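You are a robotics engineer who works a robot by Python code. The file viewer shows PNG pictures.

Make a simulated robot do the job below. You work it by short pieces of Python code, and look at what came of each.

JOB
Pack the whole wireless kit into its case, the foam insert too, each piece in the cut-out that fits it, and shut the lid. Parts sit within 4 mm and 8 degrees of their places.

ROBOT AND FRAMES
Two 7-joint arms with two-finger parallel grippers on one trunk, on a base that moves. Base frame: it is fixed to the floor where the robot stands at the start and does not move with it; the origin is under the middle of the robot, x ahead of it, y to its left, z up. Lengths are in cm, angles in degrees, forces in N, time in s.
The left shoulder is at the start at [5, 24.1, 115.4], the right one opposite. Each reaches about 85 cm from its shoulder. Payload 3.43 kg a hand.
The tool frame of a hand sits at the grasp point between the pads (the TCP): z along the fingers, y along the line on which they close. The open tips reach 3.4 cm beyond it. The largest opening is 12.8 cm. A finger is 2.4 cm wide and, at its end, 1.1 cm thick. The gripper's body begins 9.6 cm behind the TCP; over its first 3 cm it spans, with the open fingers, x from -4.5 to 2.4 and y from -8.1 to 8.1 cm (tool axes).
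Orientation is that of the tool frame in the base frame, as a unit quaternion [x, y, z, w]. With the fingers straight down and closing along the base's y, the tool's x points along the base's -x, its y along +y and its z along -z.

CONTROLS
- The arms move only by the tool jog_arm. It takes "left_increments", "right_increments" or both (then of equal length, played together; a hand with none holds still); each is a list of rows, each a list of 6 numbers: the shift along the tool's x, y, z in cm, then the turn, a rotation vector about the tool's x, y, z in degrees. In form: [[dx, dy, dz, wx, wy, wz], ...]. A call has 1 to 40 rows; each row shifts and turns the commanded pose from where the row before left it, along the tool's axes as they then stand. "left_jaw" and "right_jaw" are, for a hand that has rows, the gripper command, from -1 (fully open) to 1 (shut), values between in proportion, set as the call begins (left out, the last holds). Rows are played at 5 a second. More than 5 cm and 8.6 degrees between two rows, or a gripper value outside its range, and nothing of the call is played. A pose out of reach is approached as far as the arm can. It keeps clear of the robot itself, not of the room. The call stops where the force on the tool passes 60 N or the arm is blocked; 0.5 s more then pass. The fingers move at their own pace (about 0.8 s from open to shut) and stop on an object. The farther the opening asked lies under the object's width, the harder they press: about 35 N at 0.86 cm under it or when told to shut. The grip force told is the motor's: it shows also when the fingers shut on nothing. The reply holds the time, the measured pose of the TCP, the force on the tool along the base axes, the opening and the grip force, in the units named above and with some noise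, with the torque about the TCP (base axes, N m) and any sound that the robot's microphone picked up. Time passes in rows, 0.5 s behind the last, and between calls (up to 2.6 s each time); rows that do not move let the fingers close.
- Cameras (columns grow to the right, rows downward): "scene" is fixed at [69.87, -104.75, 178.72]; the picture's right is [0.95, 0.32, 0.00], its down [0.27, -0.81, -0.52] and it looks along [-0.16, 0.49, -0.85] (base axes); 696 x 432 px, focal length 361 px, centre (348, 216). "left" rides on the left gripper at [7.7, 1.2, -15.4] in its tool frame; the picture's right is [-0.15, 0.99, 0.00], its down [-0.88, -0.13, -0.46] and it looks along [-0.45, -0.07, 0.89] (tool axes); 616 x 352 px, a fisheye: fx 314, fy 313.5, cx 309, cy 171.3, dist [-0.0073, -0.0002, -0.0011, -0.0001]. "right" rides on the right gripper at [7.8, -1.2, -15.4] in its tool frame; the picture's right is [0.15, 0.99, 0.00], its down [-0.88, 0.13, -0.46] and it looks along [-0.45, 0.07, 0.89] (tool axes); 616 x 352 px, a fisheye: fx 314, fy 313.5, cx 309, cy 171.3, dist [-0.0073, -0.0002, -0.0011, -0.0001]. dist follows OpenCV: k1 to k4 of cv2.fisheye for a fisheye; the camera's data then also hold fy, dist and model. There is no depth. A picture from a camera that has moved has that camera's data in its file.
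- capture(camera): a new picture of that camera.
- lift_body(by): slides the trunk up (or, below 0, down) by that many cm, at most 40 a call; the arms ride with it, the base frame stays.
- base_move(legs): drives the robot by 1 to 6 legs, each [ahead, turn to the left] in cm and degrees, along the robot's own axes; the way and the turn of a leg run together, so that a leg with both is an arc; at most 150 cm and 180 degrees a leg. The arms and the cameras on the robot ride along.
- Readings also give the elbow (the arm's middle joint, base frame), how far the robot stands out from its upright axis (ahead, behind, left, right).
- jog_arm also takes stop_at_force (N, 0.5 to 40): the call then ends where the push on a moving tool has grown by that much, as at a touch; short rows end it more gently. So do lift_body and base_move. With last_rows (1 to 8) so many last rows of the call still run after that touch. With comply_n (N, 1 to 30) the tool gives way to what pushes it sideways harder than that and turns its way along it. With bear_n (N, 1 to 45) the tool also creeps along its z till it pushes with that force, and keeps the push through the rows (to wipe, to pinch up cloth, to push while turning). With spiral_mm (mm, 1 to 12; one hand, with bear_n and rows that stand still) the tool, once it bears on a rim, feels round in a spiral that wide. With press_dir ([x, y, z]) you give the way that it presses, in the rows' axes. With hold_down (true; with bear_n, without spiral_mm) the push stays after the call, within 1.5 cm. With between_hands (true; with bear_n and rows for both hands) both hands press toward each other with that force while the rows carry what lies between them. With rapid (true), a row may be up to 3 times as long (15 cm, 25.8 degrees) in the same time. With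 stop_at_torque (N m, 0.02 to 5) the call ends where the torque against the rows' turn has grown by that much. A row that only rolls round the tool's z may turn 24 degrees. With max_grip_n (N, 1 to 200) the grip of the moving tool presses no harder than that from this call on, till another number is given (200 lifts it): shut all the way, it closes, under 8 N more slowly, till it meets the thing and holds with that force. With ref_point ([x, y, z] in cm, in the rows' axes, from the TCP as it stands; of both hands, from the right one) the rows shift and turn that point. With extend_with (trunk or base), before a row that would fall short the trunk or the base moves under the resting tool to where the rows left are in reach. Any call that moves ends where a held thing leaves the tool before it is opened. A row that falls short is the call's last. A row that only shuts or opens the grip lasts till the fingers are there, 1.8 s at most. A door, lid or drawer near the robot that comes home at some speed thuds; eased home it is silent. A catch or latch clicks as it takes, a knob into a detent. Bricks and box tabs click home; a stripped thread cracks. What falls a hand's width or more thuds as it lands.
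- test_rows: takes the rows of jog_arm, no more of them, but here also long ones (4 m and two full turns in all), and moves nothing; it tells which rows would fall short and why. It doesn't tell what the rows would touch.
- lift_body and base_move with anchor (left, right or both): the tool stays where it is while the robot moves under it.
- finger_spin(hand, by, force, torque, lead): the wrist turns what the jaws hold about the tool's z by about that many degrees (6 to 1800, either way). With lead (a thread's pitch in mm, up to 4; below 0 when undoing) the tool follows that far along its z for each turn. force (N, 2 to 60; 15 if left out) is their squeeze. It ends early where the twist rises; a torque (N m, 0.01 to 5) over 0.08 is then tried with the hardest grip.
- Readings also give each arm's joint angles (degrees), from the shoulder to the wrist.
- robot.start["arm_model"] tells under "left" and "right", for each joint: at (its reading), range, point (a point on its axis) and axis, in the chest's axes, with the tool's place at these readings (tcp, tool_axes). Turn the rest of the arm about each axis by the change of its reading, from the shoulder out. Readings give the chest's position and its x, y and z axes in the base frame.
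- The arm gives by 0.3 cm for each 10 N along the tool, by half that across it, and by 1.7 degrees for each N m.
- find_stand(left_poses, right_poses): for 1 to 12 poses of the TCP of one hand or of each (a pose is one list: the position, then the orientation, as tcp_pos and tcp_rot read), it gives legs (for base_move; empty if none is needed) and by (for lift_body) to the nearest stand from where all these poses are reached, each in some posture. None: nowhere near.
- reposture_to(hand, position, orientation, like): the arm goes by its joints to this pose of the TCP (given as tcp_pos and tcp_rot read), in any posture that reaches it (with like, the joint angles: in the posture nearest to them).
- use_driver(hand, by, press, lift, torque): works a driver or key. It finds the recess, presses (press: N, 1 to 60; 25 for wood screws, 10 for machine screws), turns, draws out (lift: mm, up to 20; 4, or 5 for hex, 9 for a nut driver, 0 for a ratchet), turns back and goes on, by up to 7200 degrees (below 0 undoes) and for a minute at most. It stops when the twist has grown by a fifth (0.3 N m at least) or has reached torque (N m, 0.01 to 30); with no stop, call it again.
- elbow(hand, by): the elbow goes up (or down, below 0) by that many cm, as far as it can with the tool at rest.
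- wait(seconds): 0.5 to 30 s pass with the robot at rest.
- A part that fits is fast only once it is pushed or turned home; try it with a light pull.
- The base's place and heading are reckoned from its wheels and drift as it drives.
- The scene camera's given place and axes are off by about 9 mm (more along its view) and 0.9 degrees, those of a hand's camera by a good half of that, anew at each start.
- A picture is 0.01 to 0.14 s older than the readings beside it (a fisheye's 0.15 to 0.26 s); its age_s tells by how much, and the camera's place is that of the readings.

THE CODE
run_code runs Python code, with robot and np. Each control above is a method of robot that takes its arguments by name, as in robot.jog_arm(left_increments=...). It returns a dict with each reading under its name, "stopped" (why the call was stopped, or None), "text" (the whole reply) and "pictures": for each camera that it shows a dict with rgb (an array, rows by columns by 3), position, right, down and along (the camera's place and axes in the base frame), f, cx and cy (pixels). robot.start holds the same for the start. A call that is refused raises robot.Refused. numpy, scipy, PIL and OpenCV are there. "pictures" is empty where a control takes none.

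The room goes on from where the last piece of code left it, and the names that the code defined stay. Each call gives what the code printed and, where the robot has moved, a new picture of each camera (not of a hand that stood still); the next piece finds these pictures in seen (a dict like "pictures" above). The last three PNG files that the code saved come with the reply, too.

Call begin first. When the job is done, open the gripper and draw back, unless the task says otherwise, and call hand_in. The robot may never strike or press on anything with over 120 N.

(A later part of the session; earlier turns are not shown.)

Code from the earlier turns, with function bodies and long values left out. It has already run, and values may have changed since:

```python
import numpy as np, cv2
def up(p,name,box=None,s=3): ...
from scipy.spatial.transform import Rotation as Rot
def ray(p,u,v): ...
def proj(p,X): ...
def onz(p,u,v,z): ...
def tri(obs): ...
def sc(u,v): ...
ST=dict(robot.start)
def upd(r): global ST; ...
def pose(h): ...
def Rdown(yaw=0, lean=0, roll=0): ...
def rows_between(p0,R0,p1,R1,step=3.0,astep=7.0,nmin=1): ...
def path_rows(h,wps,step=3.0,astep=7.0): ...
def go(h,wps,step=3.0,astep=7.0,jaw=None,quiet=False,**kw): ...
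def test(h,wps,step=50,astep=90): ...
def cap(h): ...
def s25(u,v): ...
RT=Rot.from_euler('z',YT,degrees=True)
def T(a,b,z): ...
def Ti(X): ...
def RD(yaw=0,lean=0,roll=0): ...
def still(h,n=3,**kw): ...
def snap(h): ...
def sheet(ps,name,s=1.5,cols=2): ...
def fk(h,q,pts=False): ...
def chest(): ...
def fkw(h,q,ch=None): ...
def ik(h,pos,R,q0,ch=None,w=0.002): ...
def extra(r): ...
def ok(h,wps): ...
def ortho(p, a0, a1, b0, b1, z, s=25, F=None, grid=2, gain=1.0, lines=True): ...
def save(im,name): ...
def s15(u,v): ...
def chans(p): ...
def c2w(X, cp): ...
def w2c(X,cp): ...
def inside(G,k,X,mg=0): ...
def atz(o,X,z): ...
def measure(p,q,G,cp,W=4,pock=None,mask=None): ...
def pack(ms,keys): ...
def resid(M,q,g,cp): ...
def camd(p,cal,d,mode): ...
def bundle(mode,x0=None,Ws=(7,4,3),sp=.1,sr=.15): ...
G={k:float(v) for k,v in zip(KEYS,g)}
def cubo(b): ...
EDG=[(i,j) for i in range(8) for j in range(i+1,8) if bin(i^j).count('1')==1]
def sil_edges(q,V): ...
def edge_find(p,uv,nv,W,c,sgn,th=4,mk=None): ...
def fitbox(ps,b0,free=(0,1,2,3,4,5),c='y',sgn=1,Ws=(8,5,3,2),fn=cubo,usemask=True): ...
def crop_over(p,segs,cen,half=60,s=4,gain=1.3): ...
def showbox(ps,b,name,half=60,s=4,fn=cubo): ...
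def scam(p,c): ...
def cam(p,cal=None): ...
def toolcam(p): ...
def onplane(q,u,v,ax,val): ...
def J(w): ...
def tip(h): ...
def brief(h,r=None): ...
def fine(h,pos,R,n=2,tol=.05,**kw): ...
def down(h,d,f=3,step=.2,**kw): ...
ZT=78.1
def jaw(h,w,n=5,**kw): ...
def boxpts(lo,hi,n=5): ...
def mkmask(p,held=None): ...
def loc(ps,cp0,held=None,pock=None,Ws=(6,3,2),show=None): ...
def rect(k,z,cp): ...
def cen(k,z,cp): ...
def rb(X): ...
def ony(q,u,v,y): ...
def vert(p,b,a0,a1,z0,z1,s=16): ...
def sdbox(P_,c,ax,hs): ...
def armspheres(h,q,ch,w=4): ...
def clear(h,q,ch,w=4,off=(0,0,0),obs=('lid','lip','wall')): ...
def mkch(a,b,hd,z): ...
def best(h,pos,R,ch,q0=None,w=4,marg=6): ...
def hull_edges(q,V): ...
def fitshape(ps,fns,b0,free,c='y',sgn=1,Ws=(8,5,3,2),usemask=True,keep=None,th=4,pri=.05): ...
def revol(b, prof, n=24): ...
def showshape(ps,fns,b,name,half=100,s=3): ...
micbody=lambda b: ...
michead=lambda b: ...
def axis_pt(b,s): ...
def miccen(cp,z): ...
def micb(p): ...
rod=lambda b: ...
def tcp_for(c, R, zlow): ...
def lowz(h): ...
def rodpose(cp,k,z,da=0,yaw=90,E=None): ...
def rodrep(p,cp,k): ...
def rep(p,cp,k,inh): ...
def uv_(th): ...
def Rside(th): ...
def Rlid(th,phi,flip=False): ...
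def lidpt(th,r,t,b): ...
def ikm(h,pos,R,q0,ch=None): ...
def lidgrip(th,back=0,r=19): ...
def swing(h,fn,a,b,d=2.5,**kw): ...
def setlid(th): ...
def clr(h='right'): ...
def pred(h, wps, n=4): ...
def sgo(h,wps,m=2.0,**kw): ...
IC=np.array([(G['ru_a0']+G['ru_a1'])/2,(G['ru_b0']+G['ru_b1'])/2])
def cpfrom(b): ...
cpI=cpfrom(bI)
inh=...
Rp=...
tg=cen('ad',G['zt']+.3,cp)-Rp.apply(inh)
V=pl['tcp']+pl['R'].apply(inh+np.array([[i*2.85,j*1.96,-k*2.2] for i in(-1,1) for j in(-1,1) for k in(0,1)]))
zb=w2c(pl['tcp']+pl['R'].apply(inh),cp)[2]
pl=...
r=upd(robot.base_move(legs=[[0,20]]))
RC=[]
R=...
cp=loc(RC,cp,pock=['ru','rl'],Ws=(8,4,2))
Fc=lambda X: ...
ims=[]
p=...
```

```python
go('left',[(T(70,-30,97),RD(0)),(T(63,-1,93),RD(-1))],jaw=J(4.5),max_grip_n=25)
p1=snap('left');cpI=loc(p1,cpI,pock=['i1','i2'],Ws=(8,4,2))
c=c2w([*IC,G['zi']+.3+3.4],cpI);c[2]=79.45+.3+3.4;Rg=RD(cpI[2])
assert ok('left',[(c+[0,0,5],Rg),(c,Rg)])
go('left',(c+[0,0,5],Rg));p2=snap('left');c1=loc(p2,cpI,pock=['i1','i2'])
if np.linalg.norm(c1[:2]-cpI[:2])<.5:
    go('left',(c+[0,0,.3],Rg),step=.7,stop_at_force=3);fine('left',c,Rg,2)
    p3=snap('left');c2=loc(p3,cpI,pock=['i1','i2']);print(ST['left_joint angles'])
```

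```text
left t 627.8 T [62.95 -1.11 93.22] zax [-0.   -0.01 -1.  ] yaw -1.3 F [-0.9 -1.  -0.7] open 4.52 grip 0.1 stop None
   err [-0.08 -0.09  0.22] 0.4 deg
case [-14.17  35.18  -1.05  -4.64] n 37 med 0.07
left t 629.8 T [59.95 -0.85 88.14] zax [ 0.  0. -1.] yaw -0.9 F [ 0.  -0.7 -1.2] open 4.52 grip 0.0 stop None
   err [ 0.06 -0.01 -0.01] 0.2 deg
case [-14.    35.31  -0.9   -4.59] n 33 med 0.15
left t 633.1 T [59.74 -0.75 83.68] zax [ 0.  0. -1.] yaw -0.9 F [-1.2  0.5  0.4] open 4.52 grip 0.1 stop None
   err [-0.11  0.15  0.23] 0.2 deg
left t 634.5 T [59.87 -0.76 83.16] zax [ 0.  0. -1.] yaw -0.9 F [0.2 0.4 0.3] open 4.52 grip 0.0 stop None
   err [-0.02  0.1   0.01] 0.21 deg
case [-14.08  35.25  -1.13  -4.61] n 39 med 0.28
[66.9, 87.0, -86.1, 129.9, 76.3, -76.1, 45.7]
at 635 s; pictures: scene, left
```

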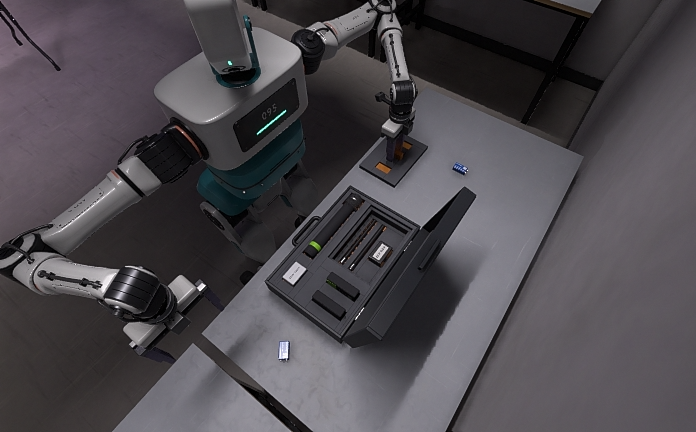

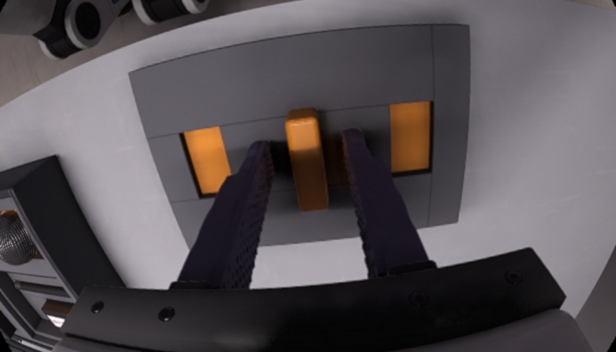

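```python
jaw('left',0,8,max_grip_n=25)
pg=snap('left');c3=loc(pg,c2,pock=['i1','i2'])
b3=fitshape([pg],[cubo],[59.9,-.8,-1,14.8,21.9,1.3,ZT],[0,1,2,3,4],Ws=(6,3,2),th=2)
print('centre by pockets',Ti(c2w([*IC,G['zs']],c3)),c3[2])
inh=pg['R'].inv().apply(T(b3[0],b3[1],ZT)-pg['tcp']);Rin=pg['R'].inv()*RT*Rot.from_euler('z',b3[2],degrees=True);print(inh,(Rin*Rot.from_quat([0,1,0,0]).inv()).as_rotvec(degrees=True))
go('left',(pg['tcp']+[0,0,4],pg['R']),step=1);p4=snap('left');print(ST['left_wrist_force'],ST['left_moment'])
VI=inh+Rin.apply(np.array([[i*b3[3]/2,j*b3[4]/2,k*1.3] for i in(-1,1) for j in(-1,1) for k in(0,1)]))
def insegs(p): V=p['tcp']+p['R'].apply(VI);return [(V[i],V[j]) for i,j in EDG]
def full(p,segs,s=2.5,gain=1.4):
    q=cam(p);im=cv2.resize(p['rgb'],None,fx=s,fy=s,interpolation=cv2.INTER_CUBIC);im=np.ascontiguousarray((255*(im/255.)**(1/gain)).astype(np.uint8))
    for A,B in segs:
        uv=proj(q,np.linspace(A,B,16))*s+(s-1)/2;cv2.polylines(im,[np.round(uv*16).astype(np.int32)],False,(255,0,0),1,cv2.LINE_AA,4)
    return im
save(np.vstack([full(p,insegs(p))[:700] for p in(pg,p4)]),'o1.png')
```

```text
> left_mean force: [-0.11, -0.1, -0.02]
  > right_mean force: [0.04, 0.11, -0.04]
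left t 639.2 T [59.83 -0.86 83.13] zax [ 0.  0. -1.] yaw -0.9 F [ 0.5 -1.   0.4] open 1.72 grip 22.3 stop None
case [-14.07  35.19  -0.97  -4.61] n 49 med 0.29
fit [59.98 -0.85 -1.01 14.94 22.04  1.3  78.1 ] n 78 med 0.05
centre by pockets [59.98 -0.85 78.11] -0.9709987715477567
[-0.15 -0.    5.03] [0.13 0.09 0.09]
left t 641.4 T [59.86 -0.7  87.12] zax [ 0.  0. -1.] yaw -0.9 F [-0.6 -0.4 -1.1] open 1.72 grip 22.6 stop None
   err [ 0.08  0.14 -0.01] 0.0 deg
[-0.8, -0.5, 0.0] [-0.03, 0.0, 0.0]
at 642 s; pictures: scene, left, o1.png
```

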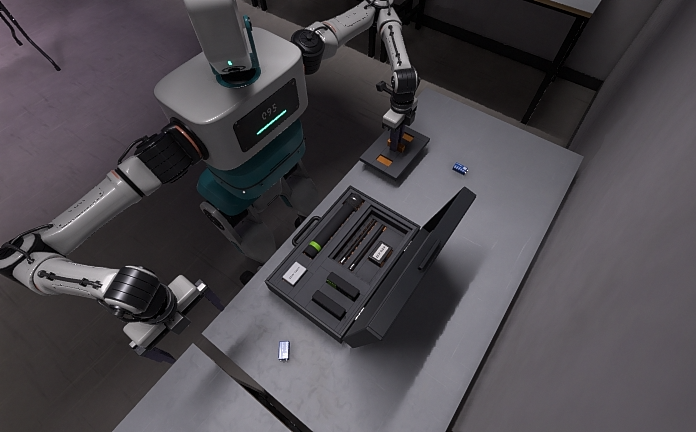

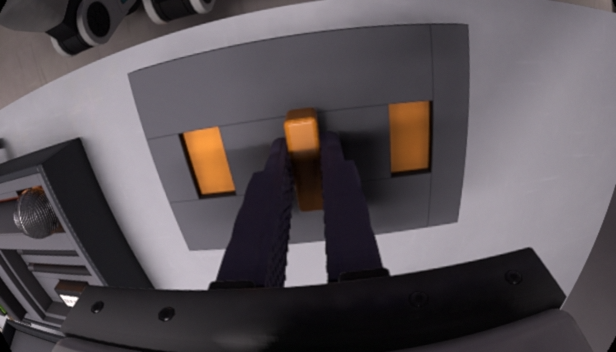

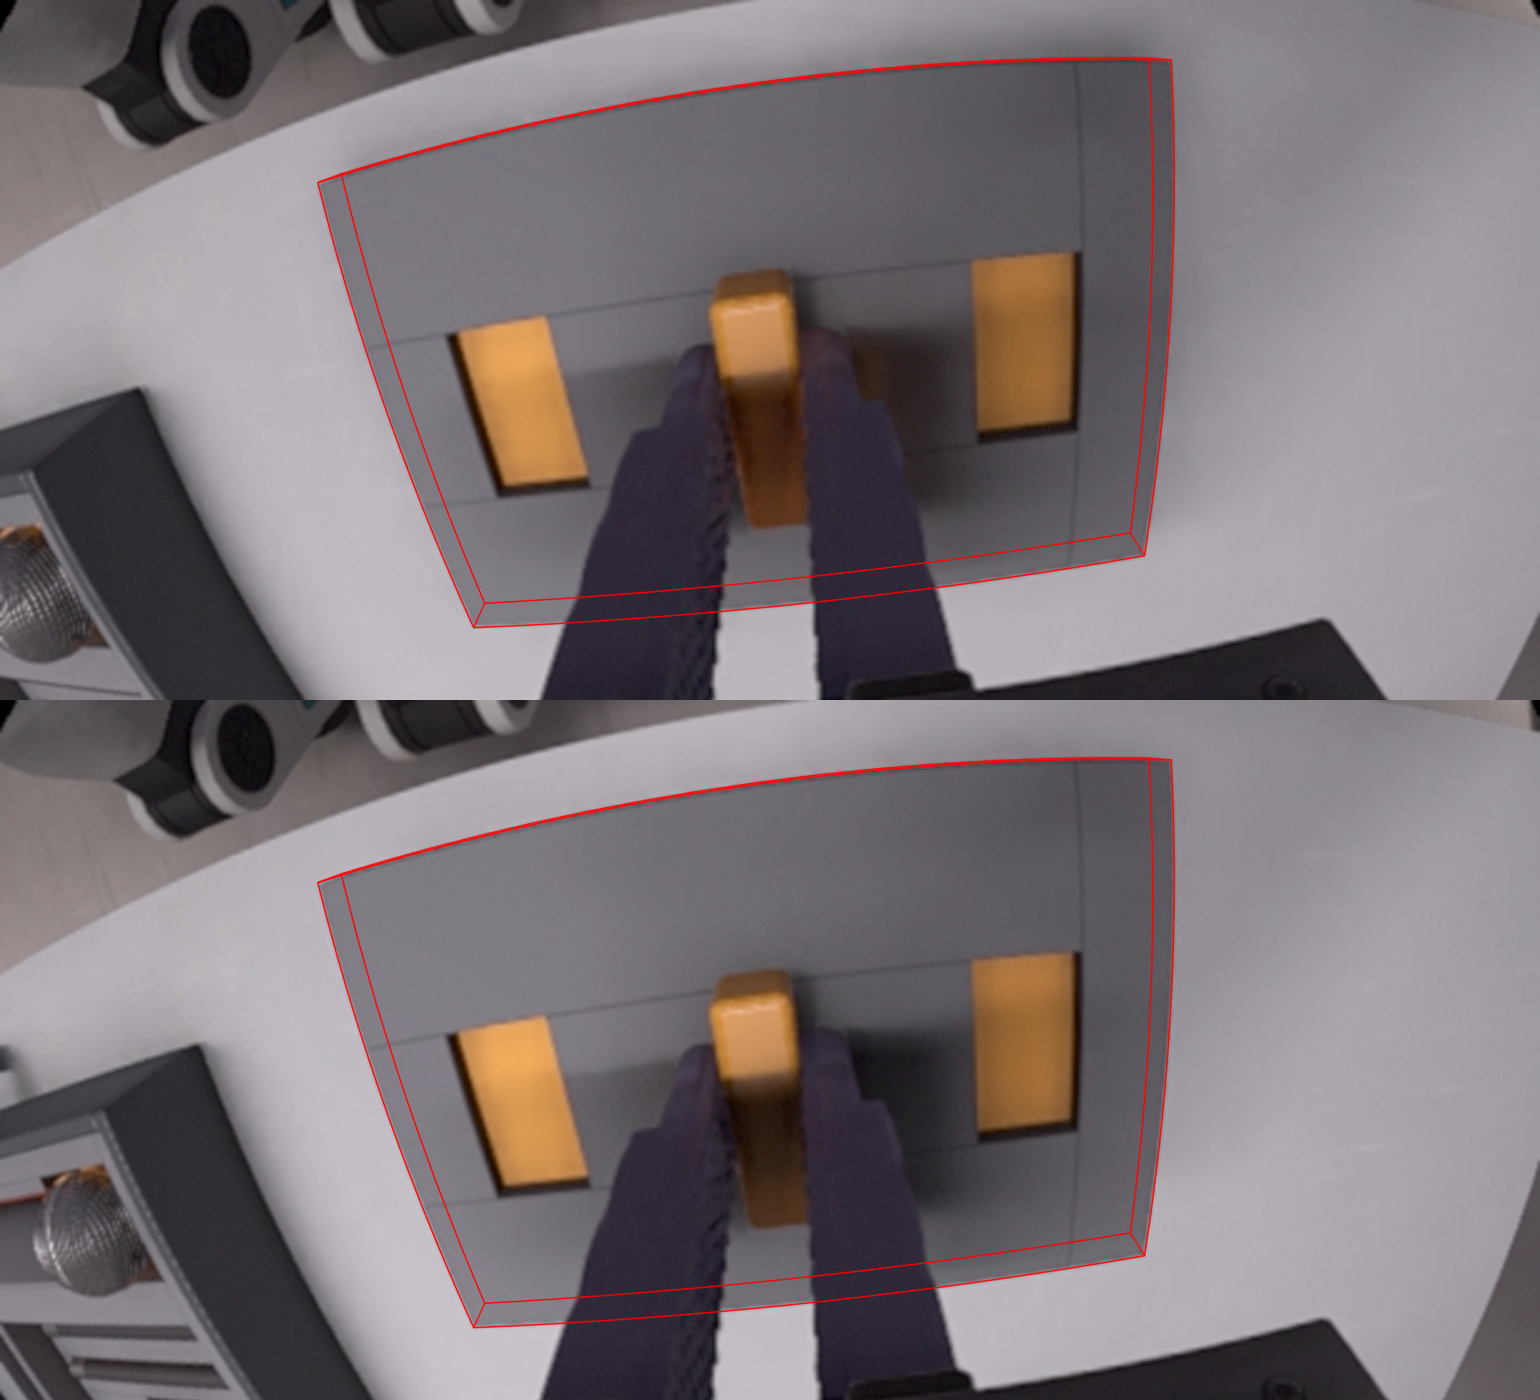

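```python
def inspose(cp,z):
    R=RT*Rot.from_euler('z',cp[2],degrees=True)*Rin.inv();return c2w([*IC,z],cp)-R.apply(inh),R
def insrep(p,cp):
    x=w2c(p['tcp']+p['R'].apply(inh),cp);e=(RT.inv()*p['R']*Rin).as_rotvec(degrees=True);print('offset',x-[*IC,G['zs']],'rot',e-[0,0,cp[2]])
tg,Rp=inspose(cp,89)
sgo('left',[(T(62,-1,95),None or pg['R']),(T(72,-14,95),Rp),(tg,Rp)],step=2.5)
tg,Rp=inspose(cp,G['zt']+1.2);go('left',(tg,Rp),step=1,stop_at_force=3)
tg,Rp=inspose(cp,G['zt']+.4);fine('left',tg,Rp,3)
sgo('right',[(T(64,-70,96),RD(30)),(T(71,-56,94),RD(75,12))])
pl=snap('left');pr=snap('right');insrep(pl,cp)
save(full(pl,rect('ru',G['zt'],cp)+rect('p1',G['zt'],cp)+rect('mb',G['zt'],cp))[:720],'o1.png')
save(full(pr,rect('ru',G['zt'],cp)+insegs(pl))[:720],'o2.png')
```

```text
predicted [28.5 28.4 28.4 28.3 24.5 20.7 17.2 13.7 11.4 10.6 10.1  9.6]
left t 646.9 T [ 73.77 -36.28  94.11] zax [ 0.  0. -1.] yaw 0.3 F [-0.2  0.4 -1.1] open 1.72 grip 22.7 stop None
   err [ 0.04 -0.16  0.09] 0.2 deg
  clearance 9.4 at 23 elbow [ 65.  -8. 114.] [87.3, 13.3, -82.6, 87.7, 87.1, -96.7, 76.3]
left t 648.8 T [ 73.74 -36.05  90.31] zax [ 0.  0. -1.] yaw 0.1 F [0.2 0.2 0.3] open 1.72 grip 22.7 stop None
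   err [0.08 0.06 0.17] 0.1 deg
left t 650.7 T [ 73.52 -36.05  89.36] zax [ 0.    0.01 -1.  ] yaw 0.3 F [-0.3  1.  -0.9] open 1.72 grip 22.7 stop None
   err [-0.16  0.09  0.02] 0.59 deg
  predicted [27.2 25.6 23.  20.5 15.8 11.3  8.2  5.9]
right t 653.5 T [ 70.92 -56.07  93.91] zax [ 0.06  0.2  -0.98] yaw 74.9 F [-0.2 -0.2 -0.4] open 12.82 grip 0.0 stop None
   err [-0.09 -0.04 -0.09] 0.2 deg
  clearance 6.0 at 37 elbow [ 51. -84. 121.] [106.5, 52.5, -107.6, 112.3, 101.7, -71.0, -20.1]
offset [0.02 0.09 1.58] rot [ 0.53 -0.09  0.06]
at 656 s; pictures: scene, right, left, o1.png, o2.png
```

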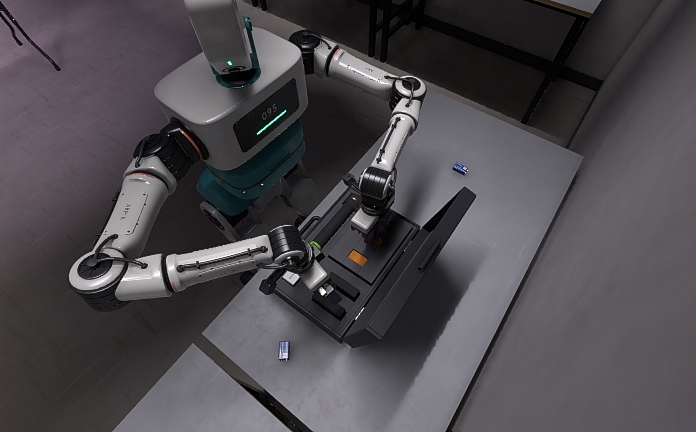

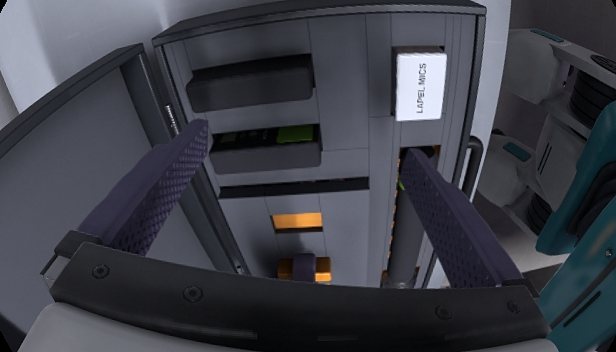

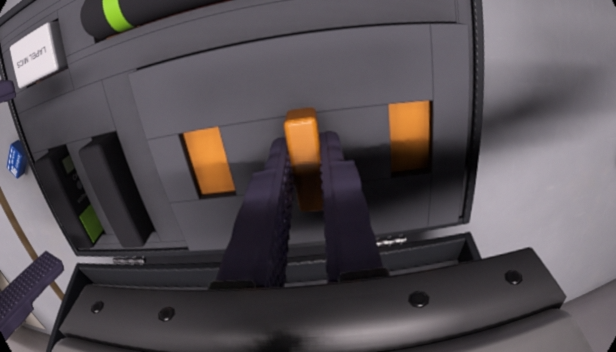

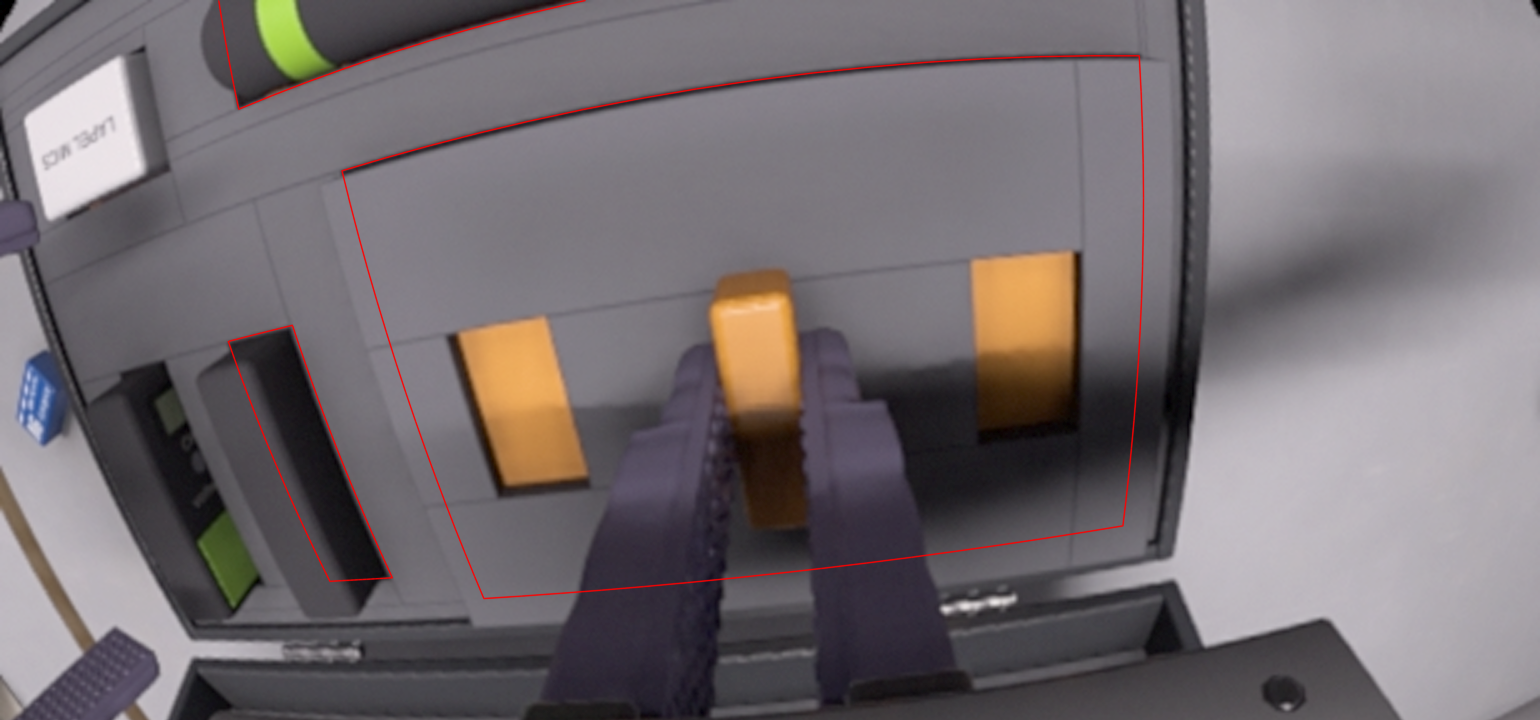

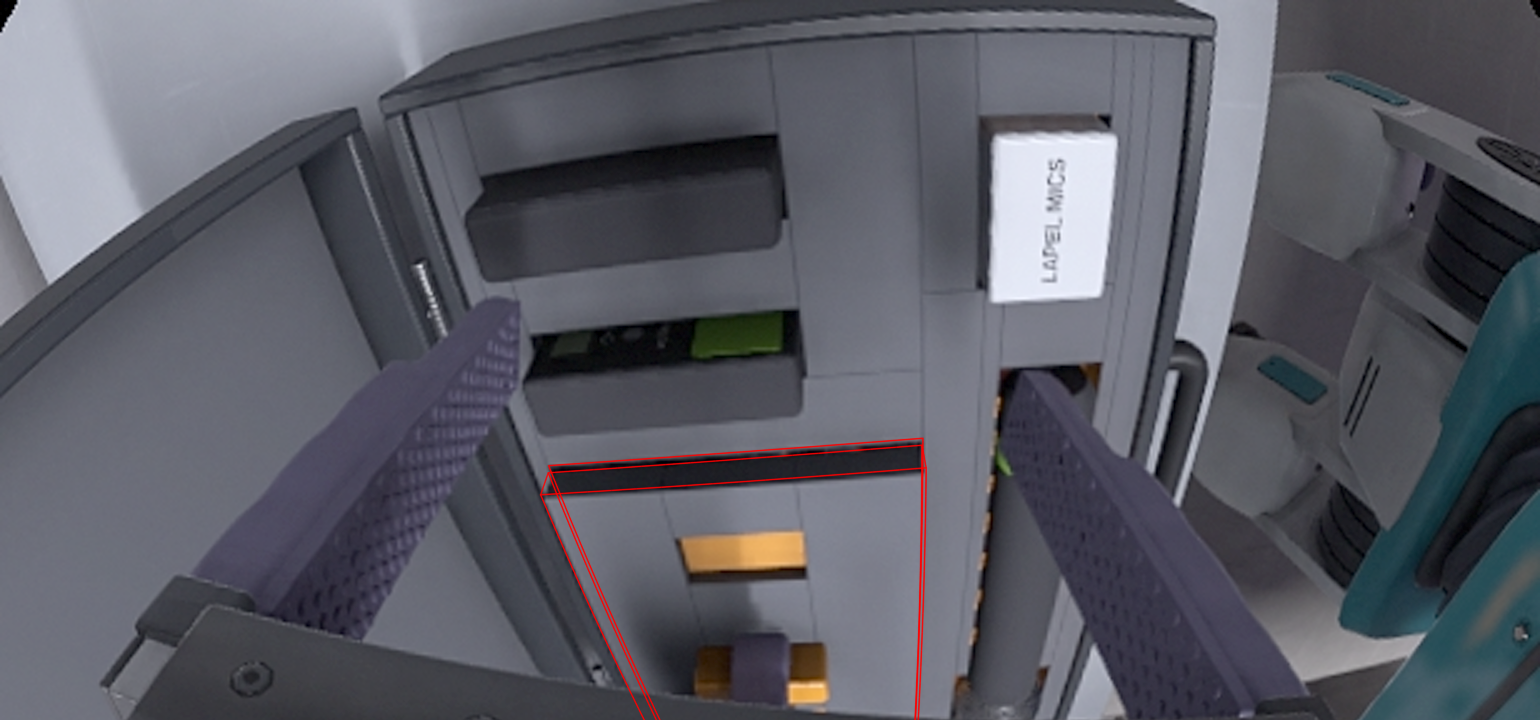

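```python
p,R=pose('left');go('left',(p+T(-.01,-.07,-.1),R),quiet=True);upd(robot.wait(seconds=.5));insrep(dict(tcp=pose('left')[0],R=pose('left')[1]),cp)
r=down('left',1.8,3,.1);print(ST['left_moment'])
pl=snap('left');pr=snap('right');insrep(pl,cp)
save(full(pl,[])[:720],'o1.png');save(full(pr,[])[300:720,400:1200],'o2.png')
```

```text
offset [0.07 0.02 1.46] rot [ 0.47 -0.04  0.06]
  > stopped in row 16 (left hand): the force on the tool changed by as much as was asked; the commanded pose now lies on the row's line, as far along as the tool got
left t 660.3 T [ 73.69 -36.25  87.9 ] zax [ 0.  0. -1.] yaw 0.0 F [ 0.6 -0.3  0.1] open 1.72 grip 22.3 stop stopped in row 16 (left hand): the force on the tool changed by as much as was asked; the commanded pose now lies on the row's line, as far along as the tool got
   err [-0.09 -0.07  0.5 ] 0.4 deg
[-0.1, -0.02, -0.02]
offset [-0.02 -0.06  0.19] rot [ 0.23  0.03 -0.18]
at 662 s; pictures: scene, left, o1.png, o2.png
```

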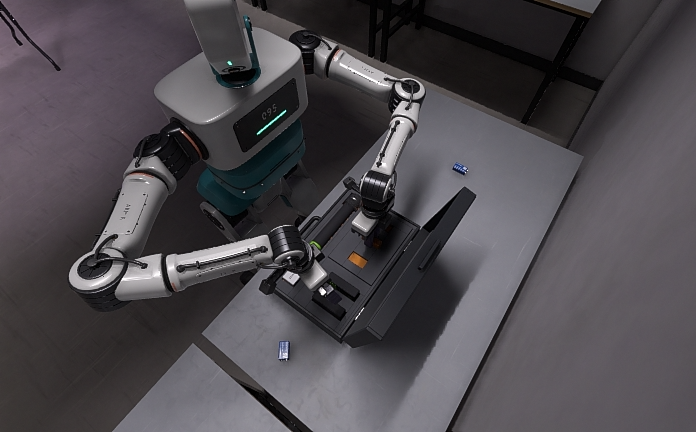

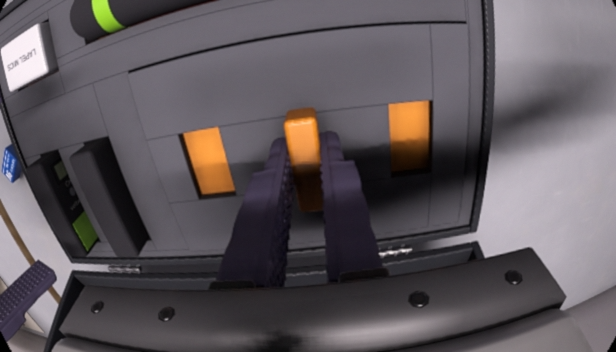

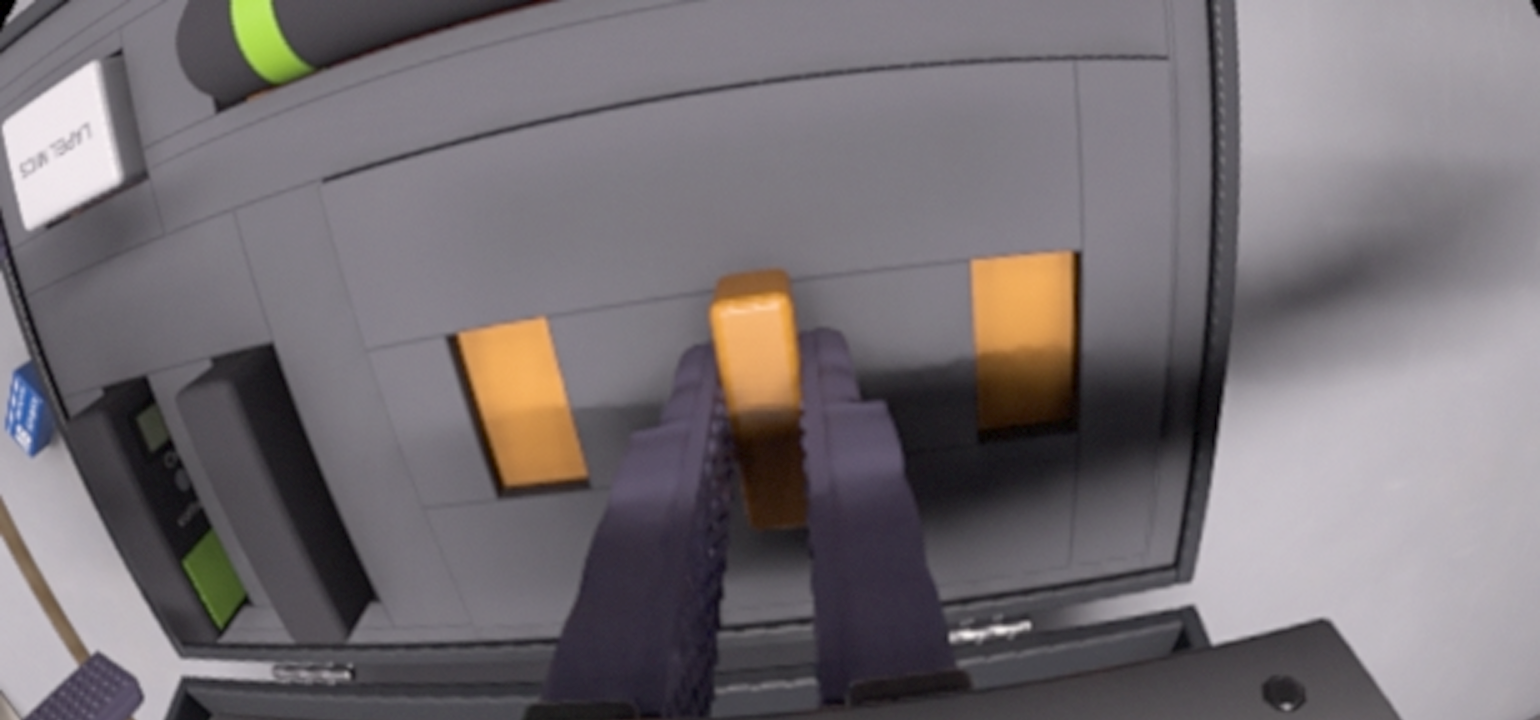

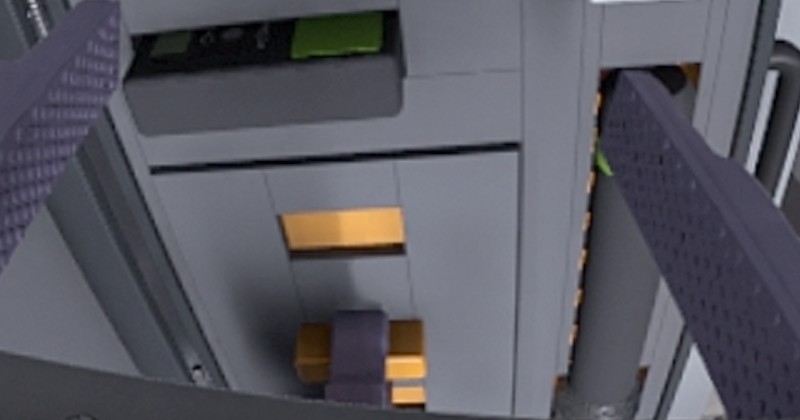

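```python
r=down('left',.5,6,.06);upd(robot.wait(seconds=.5));insrep(dict(tcp=pose('left')[0],R=pose('left')[1]),cp);print(ST['left_moment'],ST['left_wrist_force'])
jaw('left',3.2,5);p,R=pose('left');go('left',(p+[0,0,7],R),step=2)
go('left',[(T(72,-10,96),RD(0))],jaw=J(5.5))
IV=[snap('right')]
sgo('right',(T(73,-42,94),RD(85)));IV.append(snap('right'))
sgo('right',(T(74,-35,94),RD(0)));IV.append(snap('right'))
cpI=loc(IV,cp,pock=['i1','i2']);print(cp)
save(np.vstack([full(p,[],2)[:560] for p in IV]),'o1.png')
```

```text
> stopped in row 7 (left hand): the force on the tool changed by as much as was asked; the commanded pose now lies on the row's line, as far along as the tool got
left t 664.3 T [ 73.75 -36.23  87.99] zax [ 0.  0. -1.] yaw 0.1 F [ 0.6  0.4 -0.5] open 1.72 grip 23.0 stop stopped in row 7 (left hand): the force on the tool changed by as much as was asked; the commanded pose now lies on the row's line, as far along as the tool got
   err [-0.04 -0.14  0.5 ] 0.4 deg
offset [ 0.07 -0.12  0.28] rot [0.11 0.02 0.06]
[-0.15, -0.03, 0.02] [0.4, 0.6, 0.1]
  > left_mean force: [0.12, 0.15, 0.28]
  > right_mean force: [-0.14, -0.09, -0.04]
left t 666.4 T [ 73.75 -36.25  87.97] zax [-0.    0.01 -1.  ] yaw 0.1 F [-0.2 -0.8 -0.4] open 3.19 grip 0.0 stop None
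left t 667.6 T [ 73.61 -36.09  95.05] zax [-0.    0.01 -1.  ] yaw 0.1 F [0.1 0.3 0.2] open 3.19 grip 0.1 stop None
   err [-0.09  0.2   0.08] 0.0 deg
left t 669.9 T [ 72.02 -10.06  95.91] zax [ 0. -0. -1.] yaw 0.1 F [0.9 0.7 0.5] open 5.52 grip 0.1 stop None
   err [-0.   -0.06 -0.09] 0.2 deg
  predicted [5.4 4.9 4.3 3.8]
right t 672.3 T [ 72.84 -41.99  94.04] zax [-0. -0. -1.] yaw 85.2 F [-0.1  0.1  0.2] open 12.82 grip 0.0 stop None
   err [-0.15  0.06  0.04] 0.3 deg
  clearance 3.9 at 37 elbow [ 61. -69. 123.] [105.0, 18.3, -105.9, 94.0, 103.9, -78.4, -15.0]
  predicted [4.4 5.6 7.5 9.3]
right t 676.3 T [ 74.13 -34.96  93.89] zax [ 0. -0. -1.] yaw -0.4 F [-0.1 -0.   0.8] open 12.82 grip 0.0 stop None
   err [ 0.14  0.   -0.11] 0.5 deg
  clearance 9.1 at 23 elbow [ 62. -62. 125.] [107.5, 4.2, -110.0, 81.3, 110.6, -75.2, 69.7]
case [-0.18 -0.05  0.26  0.26] n 96 med 0.38
[-0.08 -0.15  0.09 -0.01]
at 677 s; pictures: scene, right, left, o1.png
```

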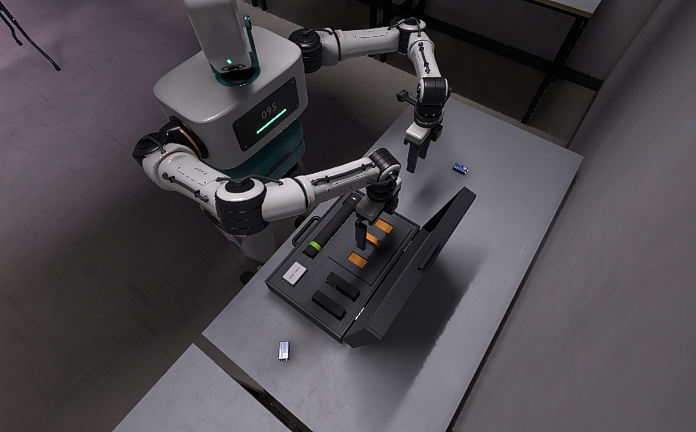

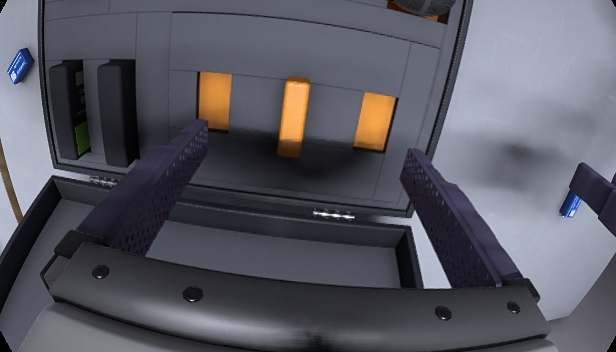

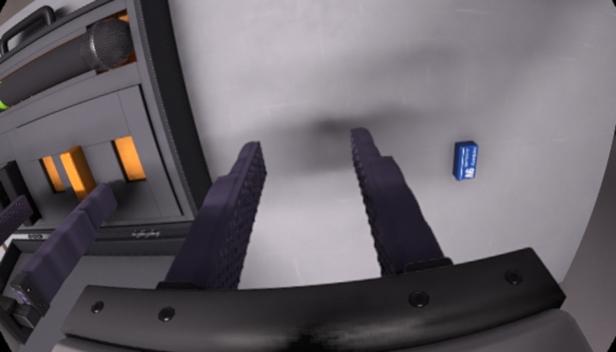

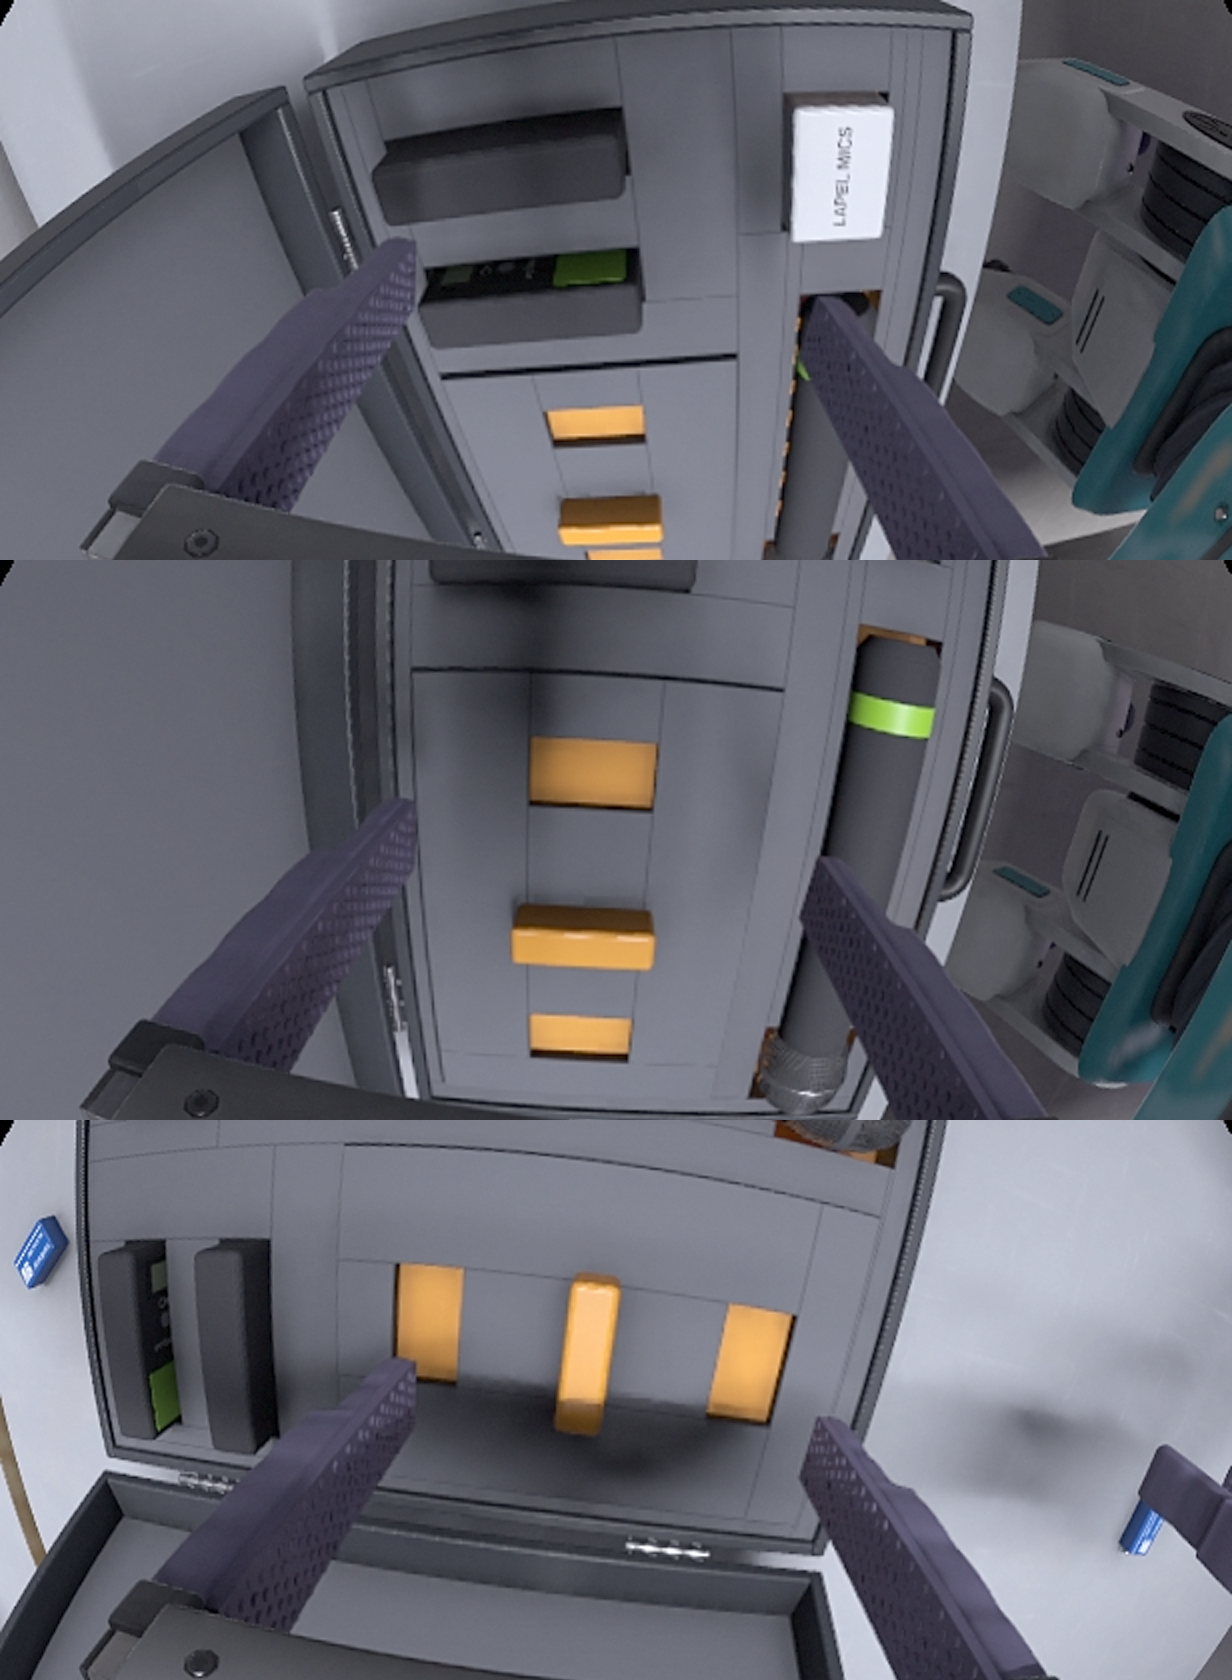

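```python
jaw('right',0,6,max_grip_n=10)
def touch(h,a,b,z0=85.0,f=3):
    go(h,[(np.array([*pose(h)[0][:2],91.5]),RD(0)),(T(a,b,91.5),RD(0)),(T(a,b,z0+3.4),RD(0))],quiet=True)
    p,R=pose(h);rows,_,_=path_rows(h,[(p-[0,0,1.5],R)],.1)
    r=upd(robot.jog_arm(**{h+'_increments':rows},stop_at_force=f))
    upd(robot.jog_arm(**{h+'_increments':[[0,0,.12,0,0,0],[0]*6,[0]*6]}))
    print((a,b),'tip z %.2f'%lowz(h),'F %.1f'%ST[h+'_wrist_force'][2],bool(r['stopped']))
for a,b in[(68.3,-27),(79.3,-27),(79.3,-45),(68.3,-45),(67,-49.5)]: touch('right',a,b)
p,R=pose('right');go('right',(p+[0,0,7],R))
```

```text
> left_mean force: [-0.03, -0.03, -0.1]
  > right_mean force: [-0.05, 0.01, -0.21]
right t 683.8 T [ 74.13 -34.97  93.91] zax [ 0. -0. -1.] yaw -0.3 F [ 1.   0.8 -0.2] open 3.18 grip 0.0 stop None
(68.3, -27) tip z 84.44 F 3.1 True
(79.3, -27) tip z 84.29 F 2.3 True
(79.3, -45) tip z 84.26 F 2.2 True
(68.3, -45) tip z 84.36 F 3.1 True
(67, -49.5) tip z 84.04 F 2.9 True
right t 710.4 T [ 66.91 -49.35  94.31] zax [-0.  0. -1.] yaw 0.0 F [-0.5  0.8  0.1] open 0.0 grip 10.3 stop None
   err [-0.11  0.18 -0.13] 0.1 deg
at 710 s; pictures: scene, right
```

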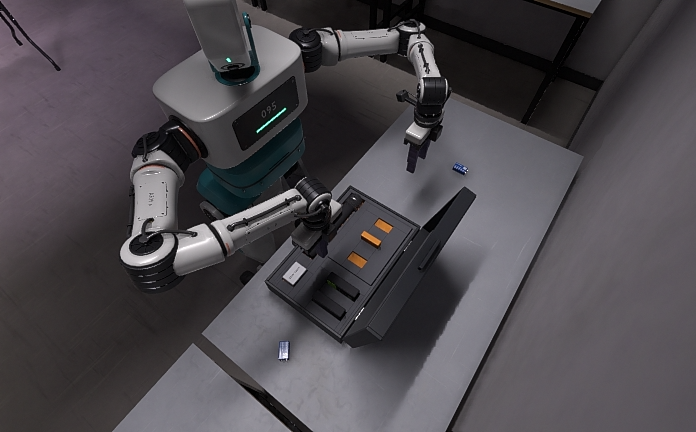

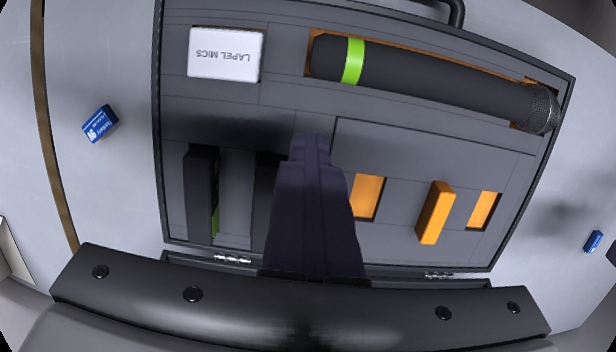

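```python
for k in('zi','i1_z','i2_z'):G[k]+=.26
cpI=loc(IV,[*cpI[:3],0],pock=['i1','i2'])
sgo('right',[(T(71.7,-73.4,93),RD(-30)),(T(71.7,-73.4,88),RD(-51))],jaw=J(5.2),max_grip_n=12)
p1=snap('right')
b1=fitshape([p1],[cubo],[71.7,-73.4,-51,4.44,2.55,1.65,ZT-.05],[0,1,2],Ws=(12,8,4,2),c='r')
Rg=RD(b1[2]);tg=T(b1[0],b1[1],ZT-.05+.72+3.4)
go('right',(tg+[0,0,1.6],Rg),step=1,stop_at_force=3)
p2=snap('right');b2=fitshape([p2],[cubo],b1,[0,1,2],Ws=(6,4,2),c='r')
showbox([p1,p2],b2,'o1.png',60,6)
```

```text
case [-0.18 -0.05  0.26 -0.  ] n 96 med 0.38
  predicted [15.  13.9 12.6 12.2 11.7 11.3 10.9 10.6]
right t 713.2 T [ 71.79 -73.47  88.1 ] zax [-0.01 -0.01 -1.  ] yaw -50.9 F [ 0.2 -0.8  0.6] open 5.22 grip 0.1 stop None
   err [ 0.06 -0.1   0.1 ] 0.5 deg
  clearance 10.5 at 32 elbow [ 47. -88. 119.] [105.7, 63.5, -116.7, 100.7, 94.5, -77.0, 84.0]
fit [ 71.72 -73.18 -51.21   4.44   2.55   1.65  78.05] n 37 med 0.32
right t 716.4 T [ 71.78 -73.3   83.8 ] zax [ 0.  0. -1.] yaw -51.3 F [ 0.4  0.2 -0.1] open 5.22 grip 0.1 stop None
   err [ 0.02 -0.13  0.03] 0.1 deg
fit [ 71.79 -73.22 -51.33   4.44   2.55   1.65  78.05] n 43 med 0.28
at 717 s; pictures: scene, right, o1.png
```

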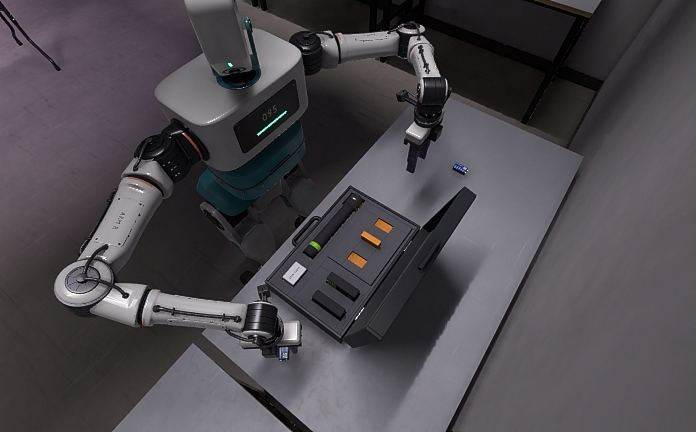

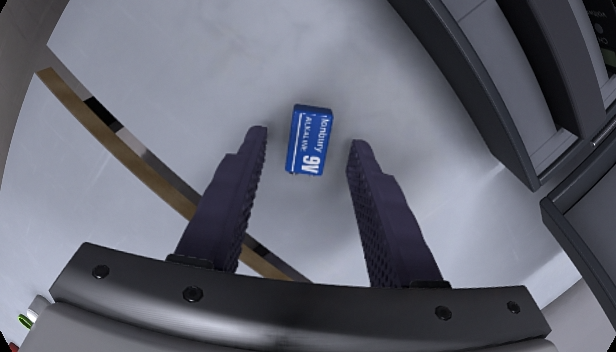

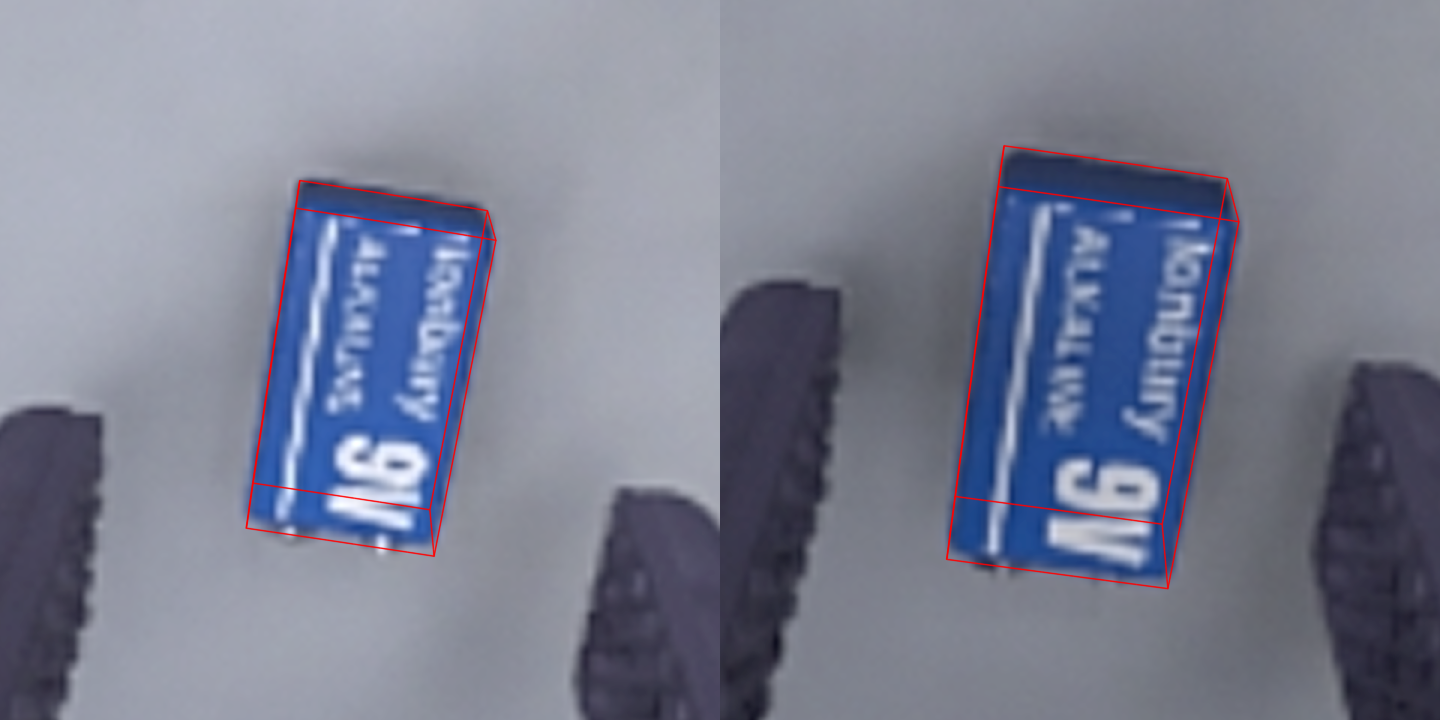

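```python
heldB=[((-2.7,-1.35,2.3),(2.4,1.35,4.2))]
def batpick(h,b):
    Rg=RD(b[2]);tg=T(b[0],b[1],ZT-.05+.72+3.4)
    go(h,(tg+[0,0,.2],Rg),step=.5,stop_at_force=3,quiet=True);fine(h,tg,Rg,2)
    jaw(h,0,8,max_grip_n=12);pg=snap(h)
    b3=fitshape([pg],[cubo],b,[0,1],Ws=(4,3,2),c='r')
    inh=pg['R'].inv().apply(T(b3[0],b3[1],ZT-.05)-pg['tcp']);print(inh);inh[1]=0;inh[0]-=.165
    go(h,(pg['tcp']+[0,0,5],pg['R']),step=1.5);return inh
def batshow(p,cpI,k,inh):
    V=p['tcp']+p['R'].apply(inh+np.array([[.165+i*2.22,j*1.28,-kk*1.65] for i in(-1,1) for j in(-1,1) for kk in(0,1)]))
    save(np.hstack([crop_over(p,s,cen(k,84.3,cpI),60,6) for s in(rect(k,G['zi'],cpI)+[(V[i],V[j]) for i,j in EDG],[])]),'o1.png')
inh=batpick('right',b2)
Rp=RD(cpI[2]);tg=cen('i2',G['zi']+4,cpI)-Rp.apply(inh)
sgo('right',[(T(72,-72,94),RD(-30)),(T(72,-46,94),Rp),(tg+T(-2,0,0),Rp)])
pr=snap('right');cpI=loc(pr,cpI,heldB,pock=['i1','i2'])
Rp=RD(cpI[2]);tg=cen('i2',G['zi']+.35,cpI)-Rp.apply(inh);go('right',(tg+[0,0,.8],Rp),step=1,stop_at_force=3);fine('right',tg,Rp,2)
pr=snap('right');rep(pr,cpI,'i2',inh);batshow(pr,cpI,'i2',inh)
```

```text
right t 719.4 T [ 71.73 -73.21  81.94] zax [ 0.01  0.   -1.  ] yaw -51.7 F [-0.4  0.4 -0.3] open 5.22 grip 0.2 stop None
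   err [-0.06  0.01 -0.23] 0.70 deg
  > left_mean force: [0.07, -0.14, -0.14]
  > right_mean force: [0.05, -0.02, 0.08]
right t 723.2 T [ 71.76 -73.21  81.95] zax [ 0.01  0.   -1.  ] yaw -51.7 F [ 0.  -0.4  0.1] open 2.55 grip 10.5 stop None
fit [ 71.86 -73.3  -51.33   4.44   2.55   1.65  78.05] n 19 med 0.32
[-0.13  0.    3.9 ]
right t 725.4 T [ 71.72 -73.17  86.99] zax [ 0.01  0.   -1.  ] yaw -51.7 F [-0.2 -0.5 -0.9] open 2.55 grip 10.1 stop None
   err [-0.02  0.05  0.04] 0.0 deg
  predicted [10.5 10.8 11.2 11.6 10.9 11.2 11.3 11.2 11.3 11.3 11.3 11.3]
right t 728.9 T [ 71.59 -42.88  92.19] zax [-0.   -0.01 -1.  ] yaw 0.1 F [-0.6 -0.4 -0.4] open 2.55 grip 10.0 stop None
   err [ 0.14 -0.    0.04] 0.4 deg
  clearance 11.3 at 23 elbow [ 61. -70. 122.] [104.9, 20.3, -106.5, 98.2, 102.7, -77.6, 72.4]
case [ 0.03 -0.02 -0.03 -0.43] n 25 med 0.58
right t 731.9 T [ 73.51 -42.92  88.86] zax [ 0.  0. -1.] yaw 0.1 F [ 0.6 -0.3 -0.8] open 2.55 grip 10.3 stop None
   err [-0.15  0.03 -0.02] 0.2 deg
right t 733.1 T [ 73.72 -42.81  87.9 ] zax [ 0.  0. -1.] yaw 0.1 F [-0.1  0.3 -0.9] open 2.55 grip 10.9 stop None
   err [ 0.05  0.09 -0.18] 0.21 deg
offset [0.08 0.08 0.82] yaw 0.17 z axis [ 0.  0. -1.]
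at 734 s; pictures: scene, right, o1.png
```

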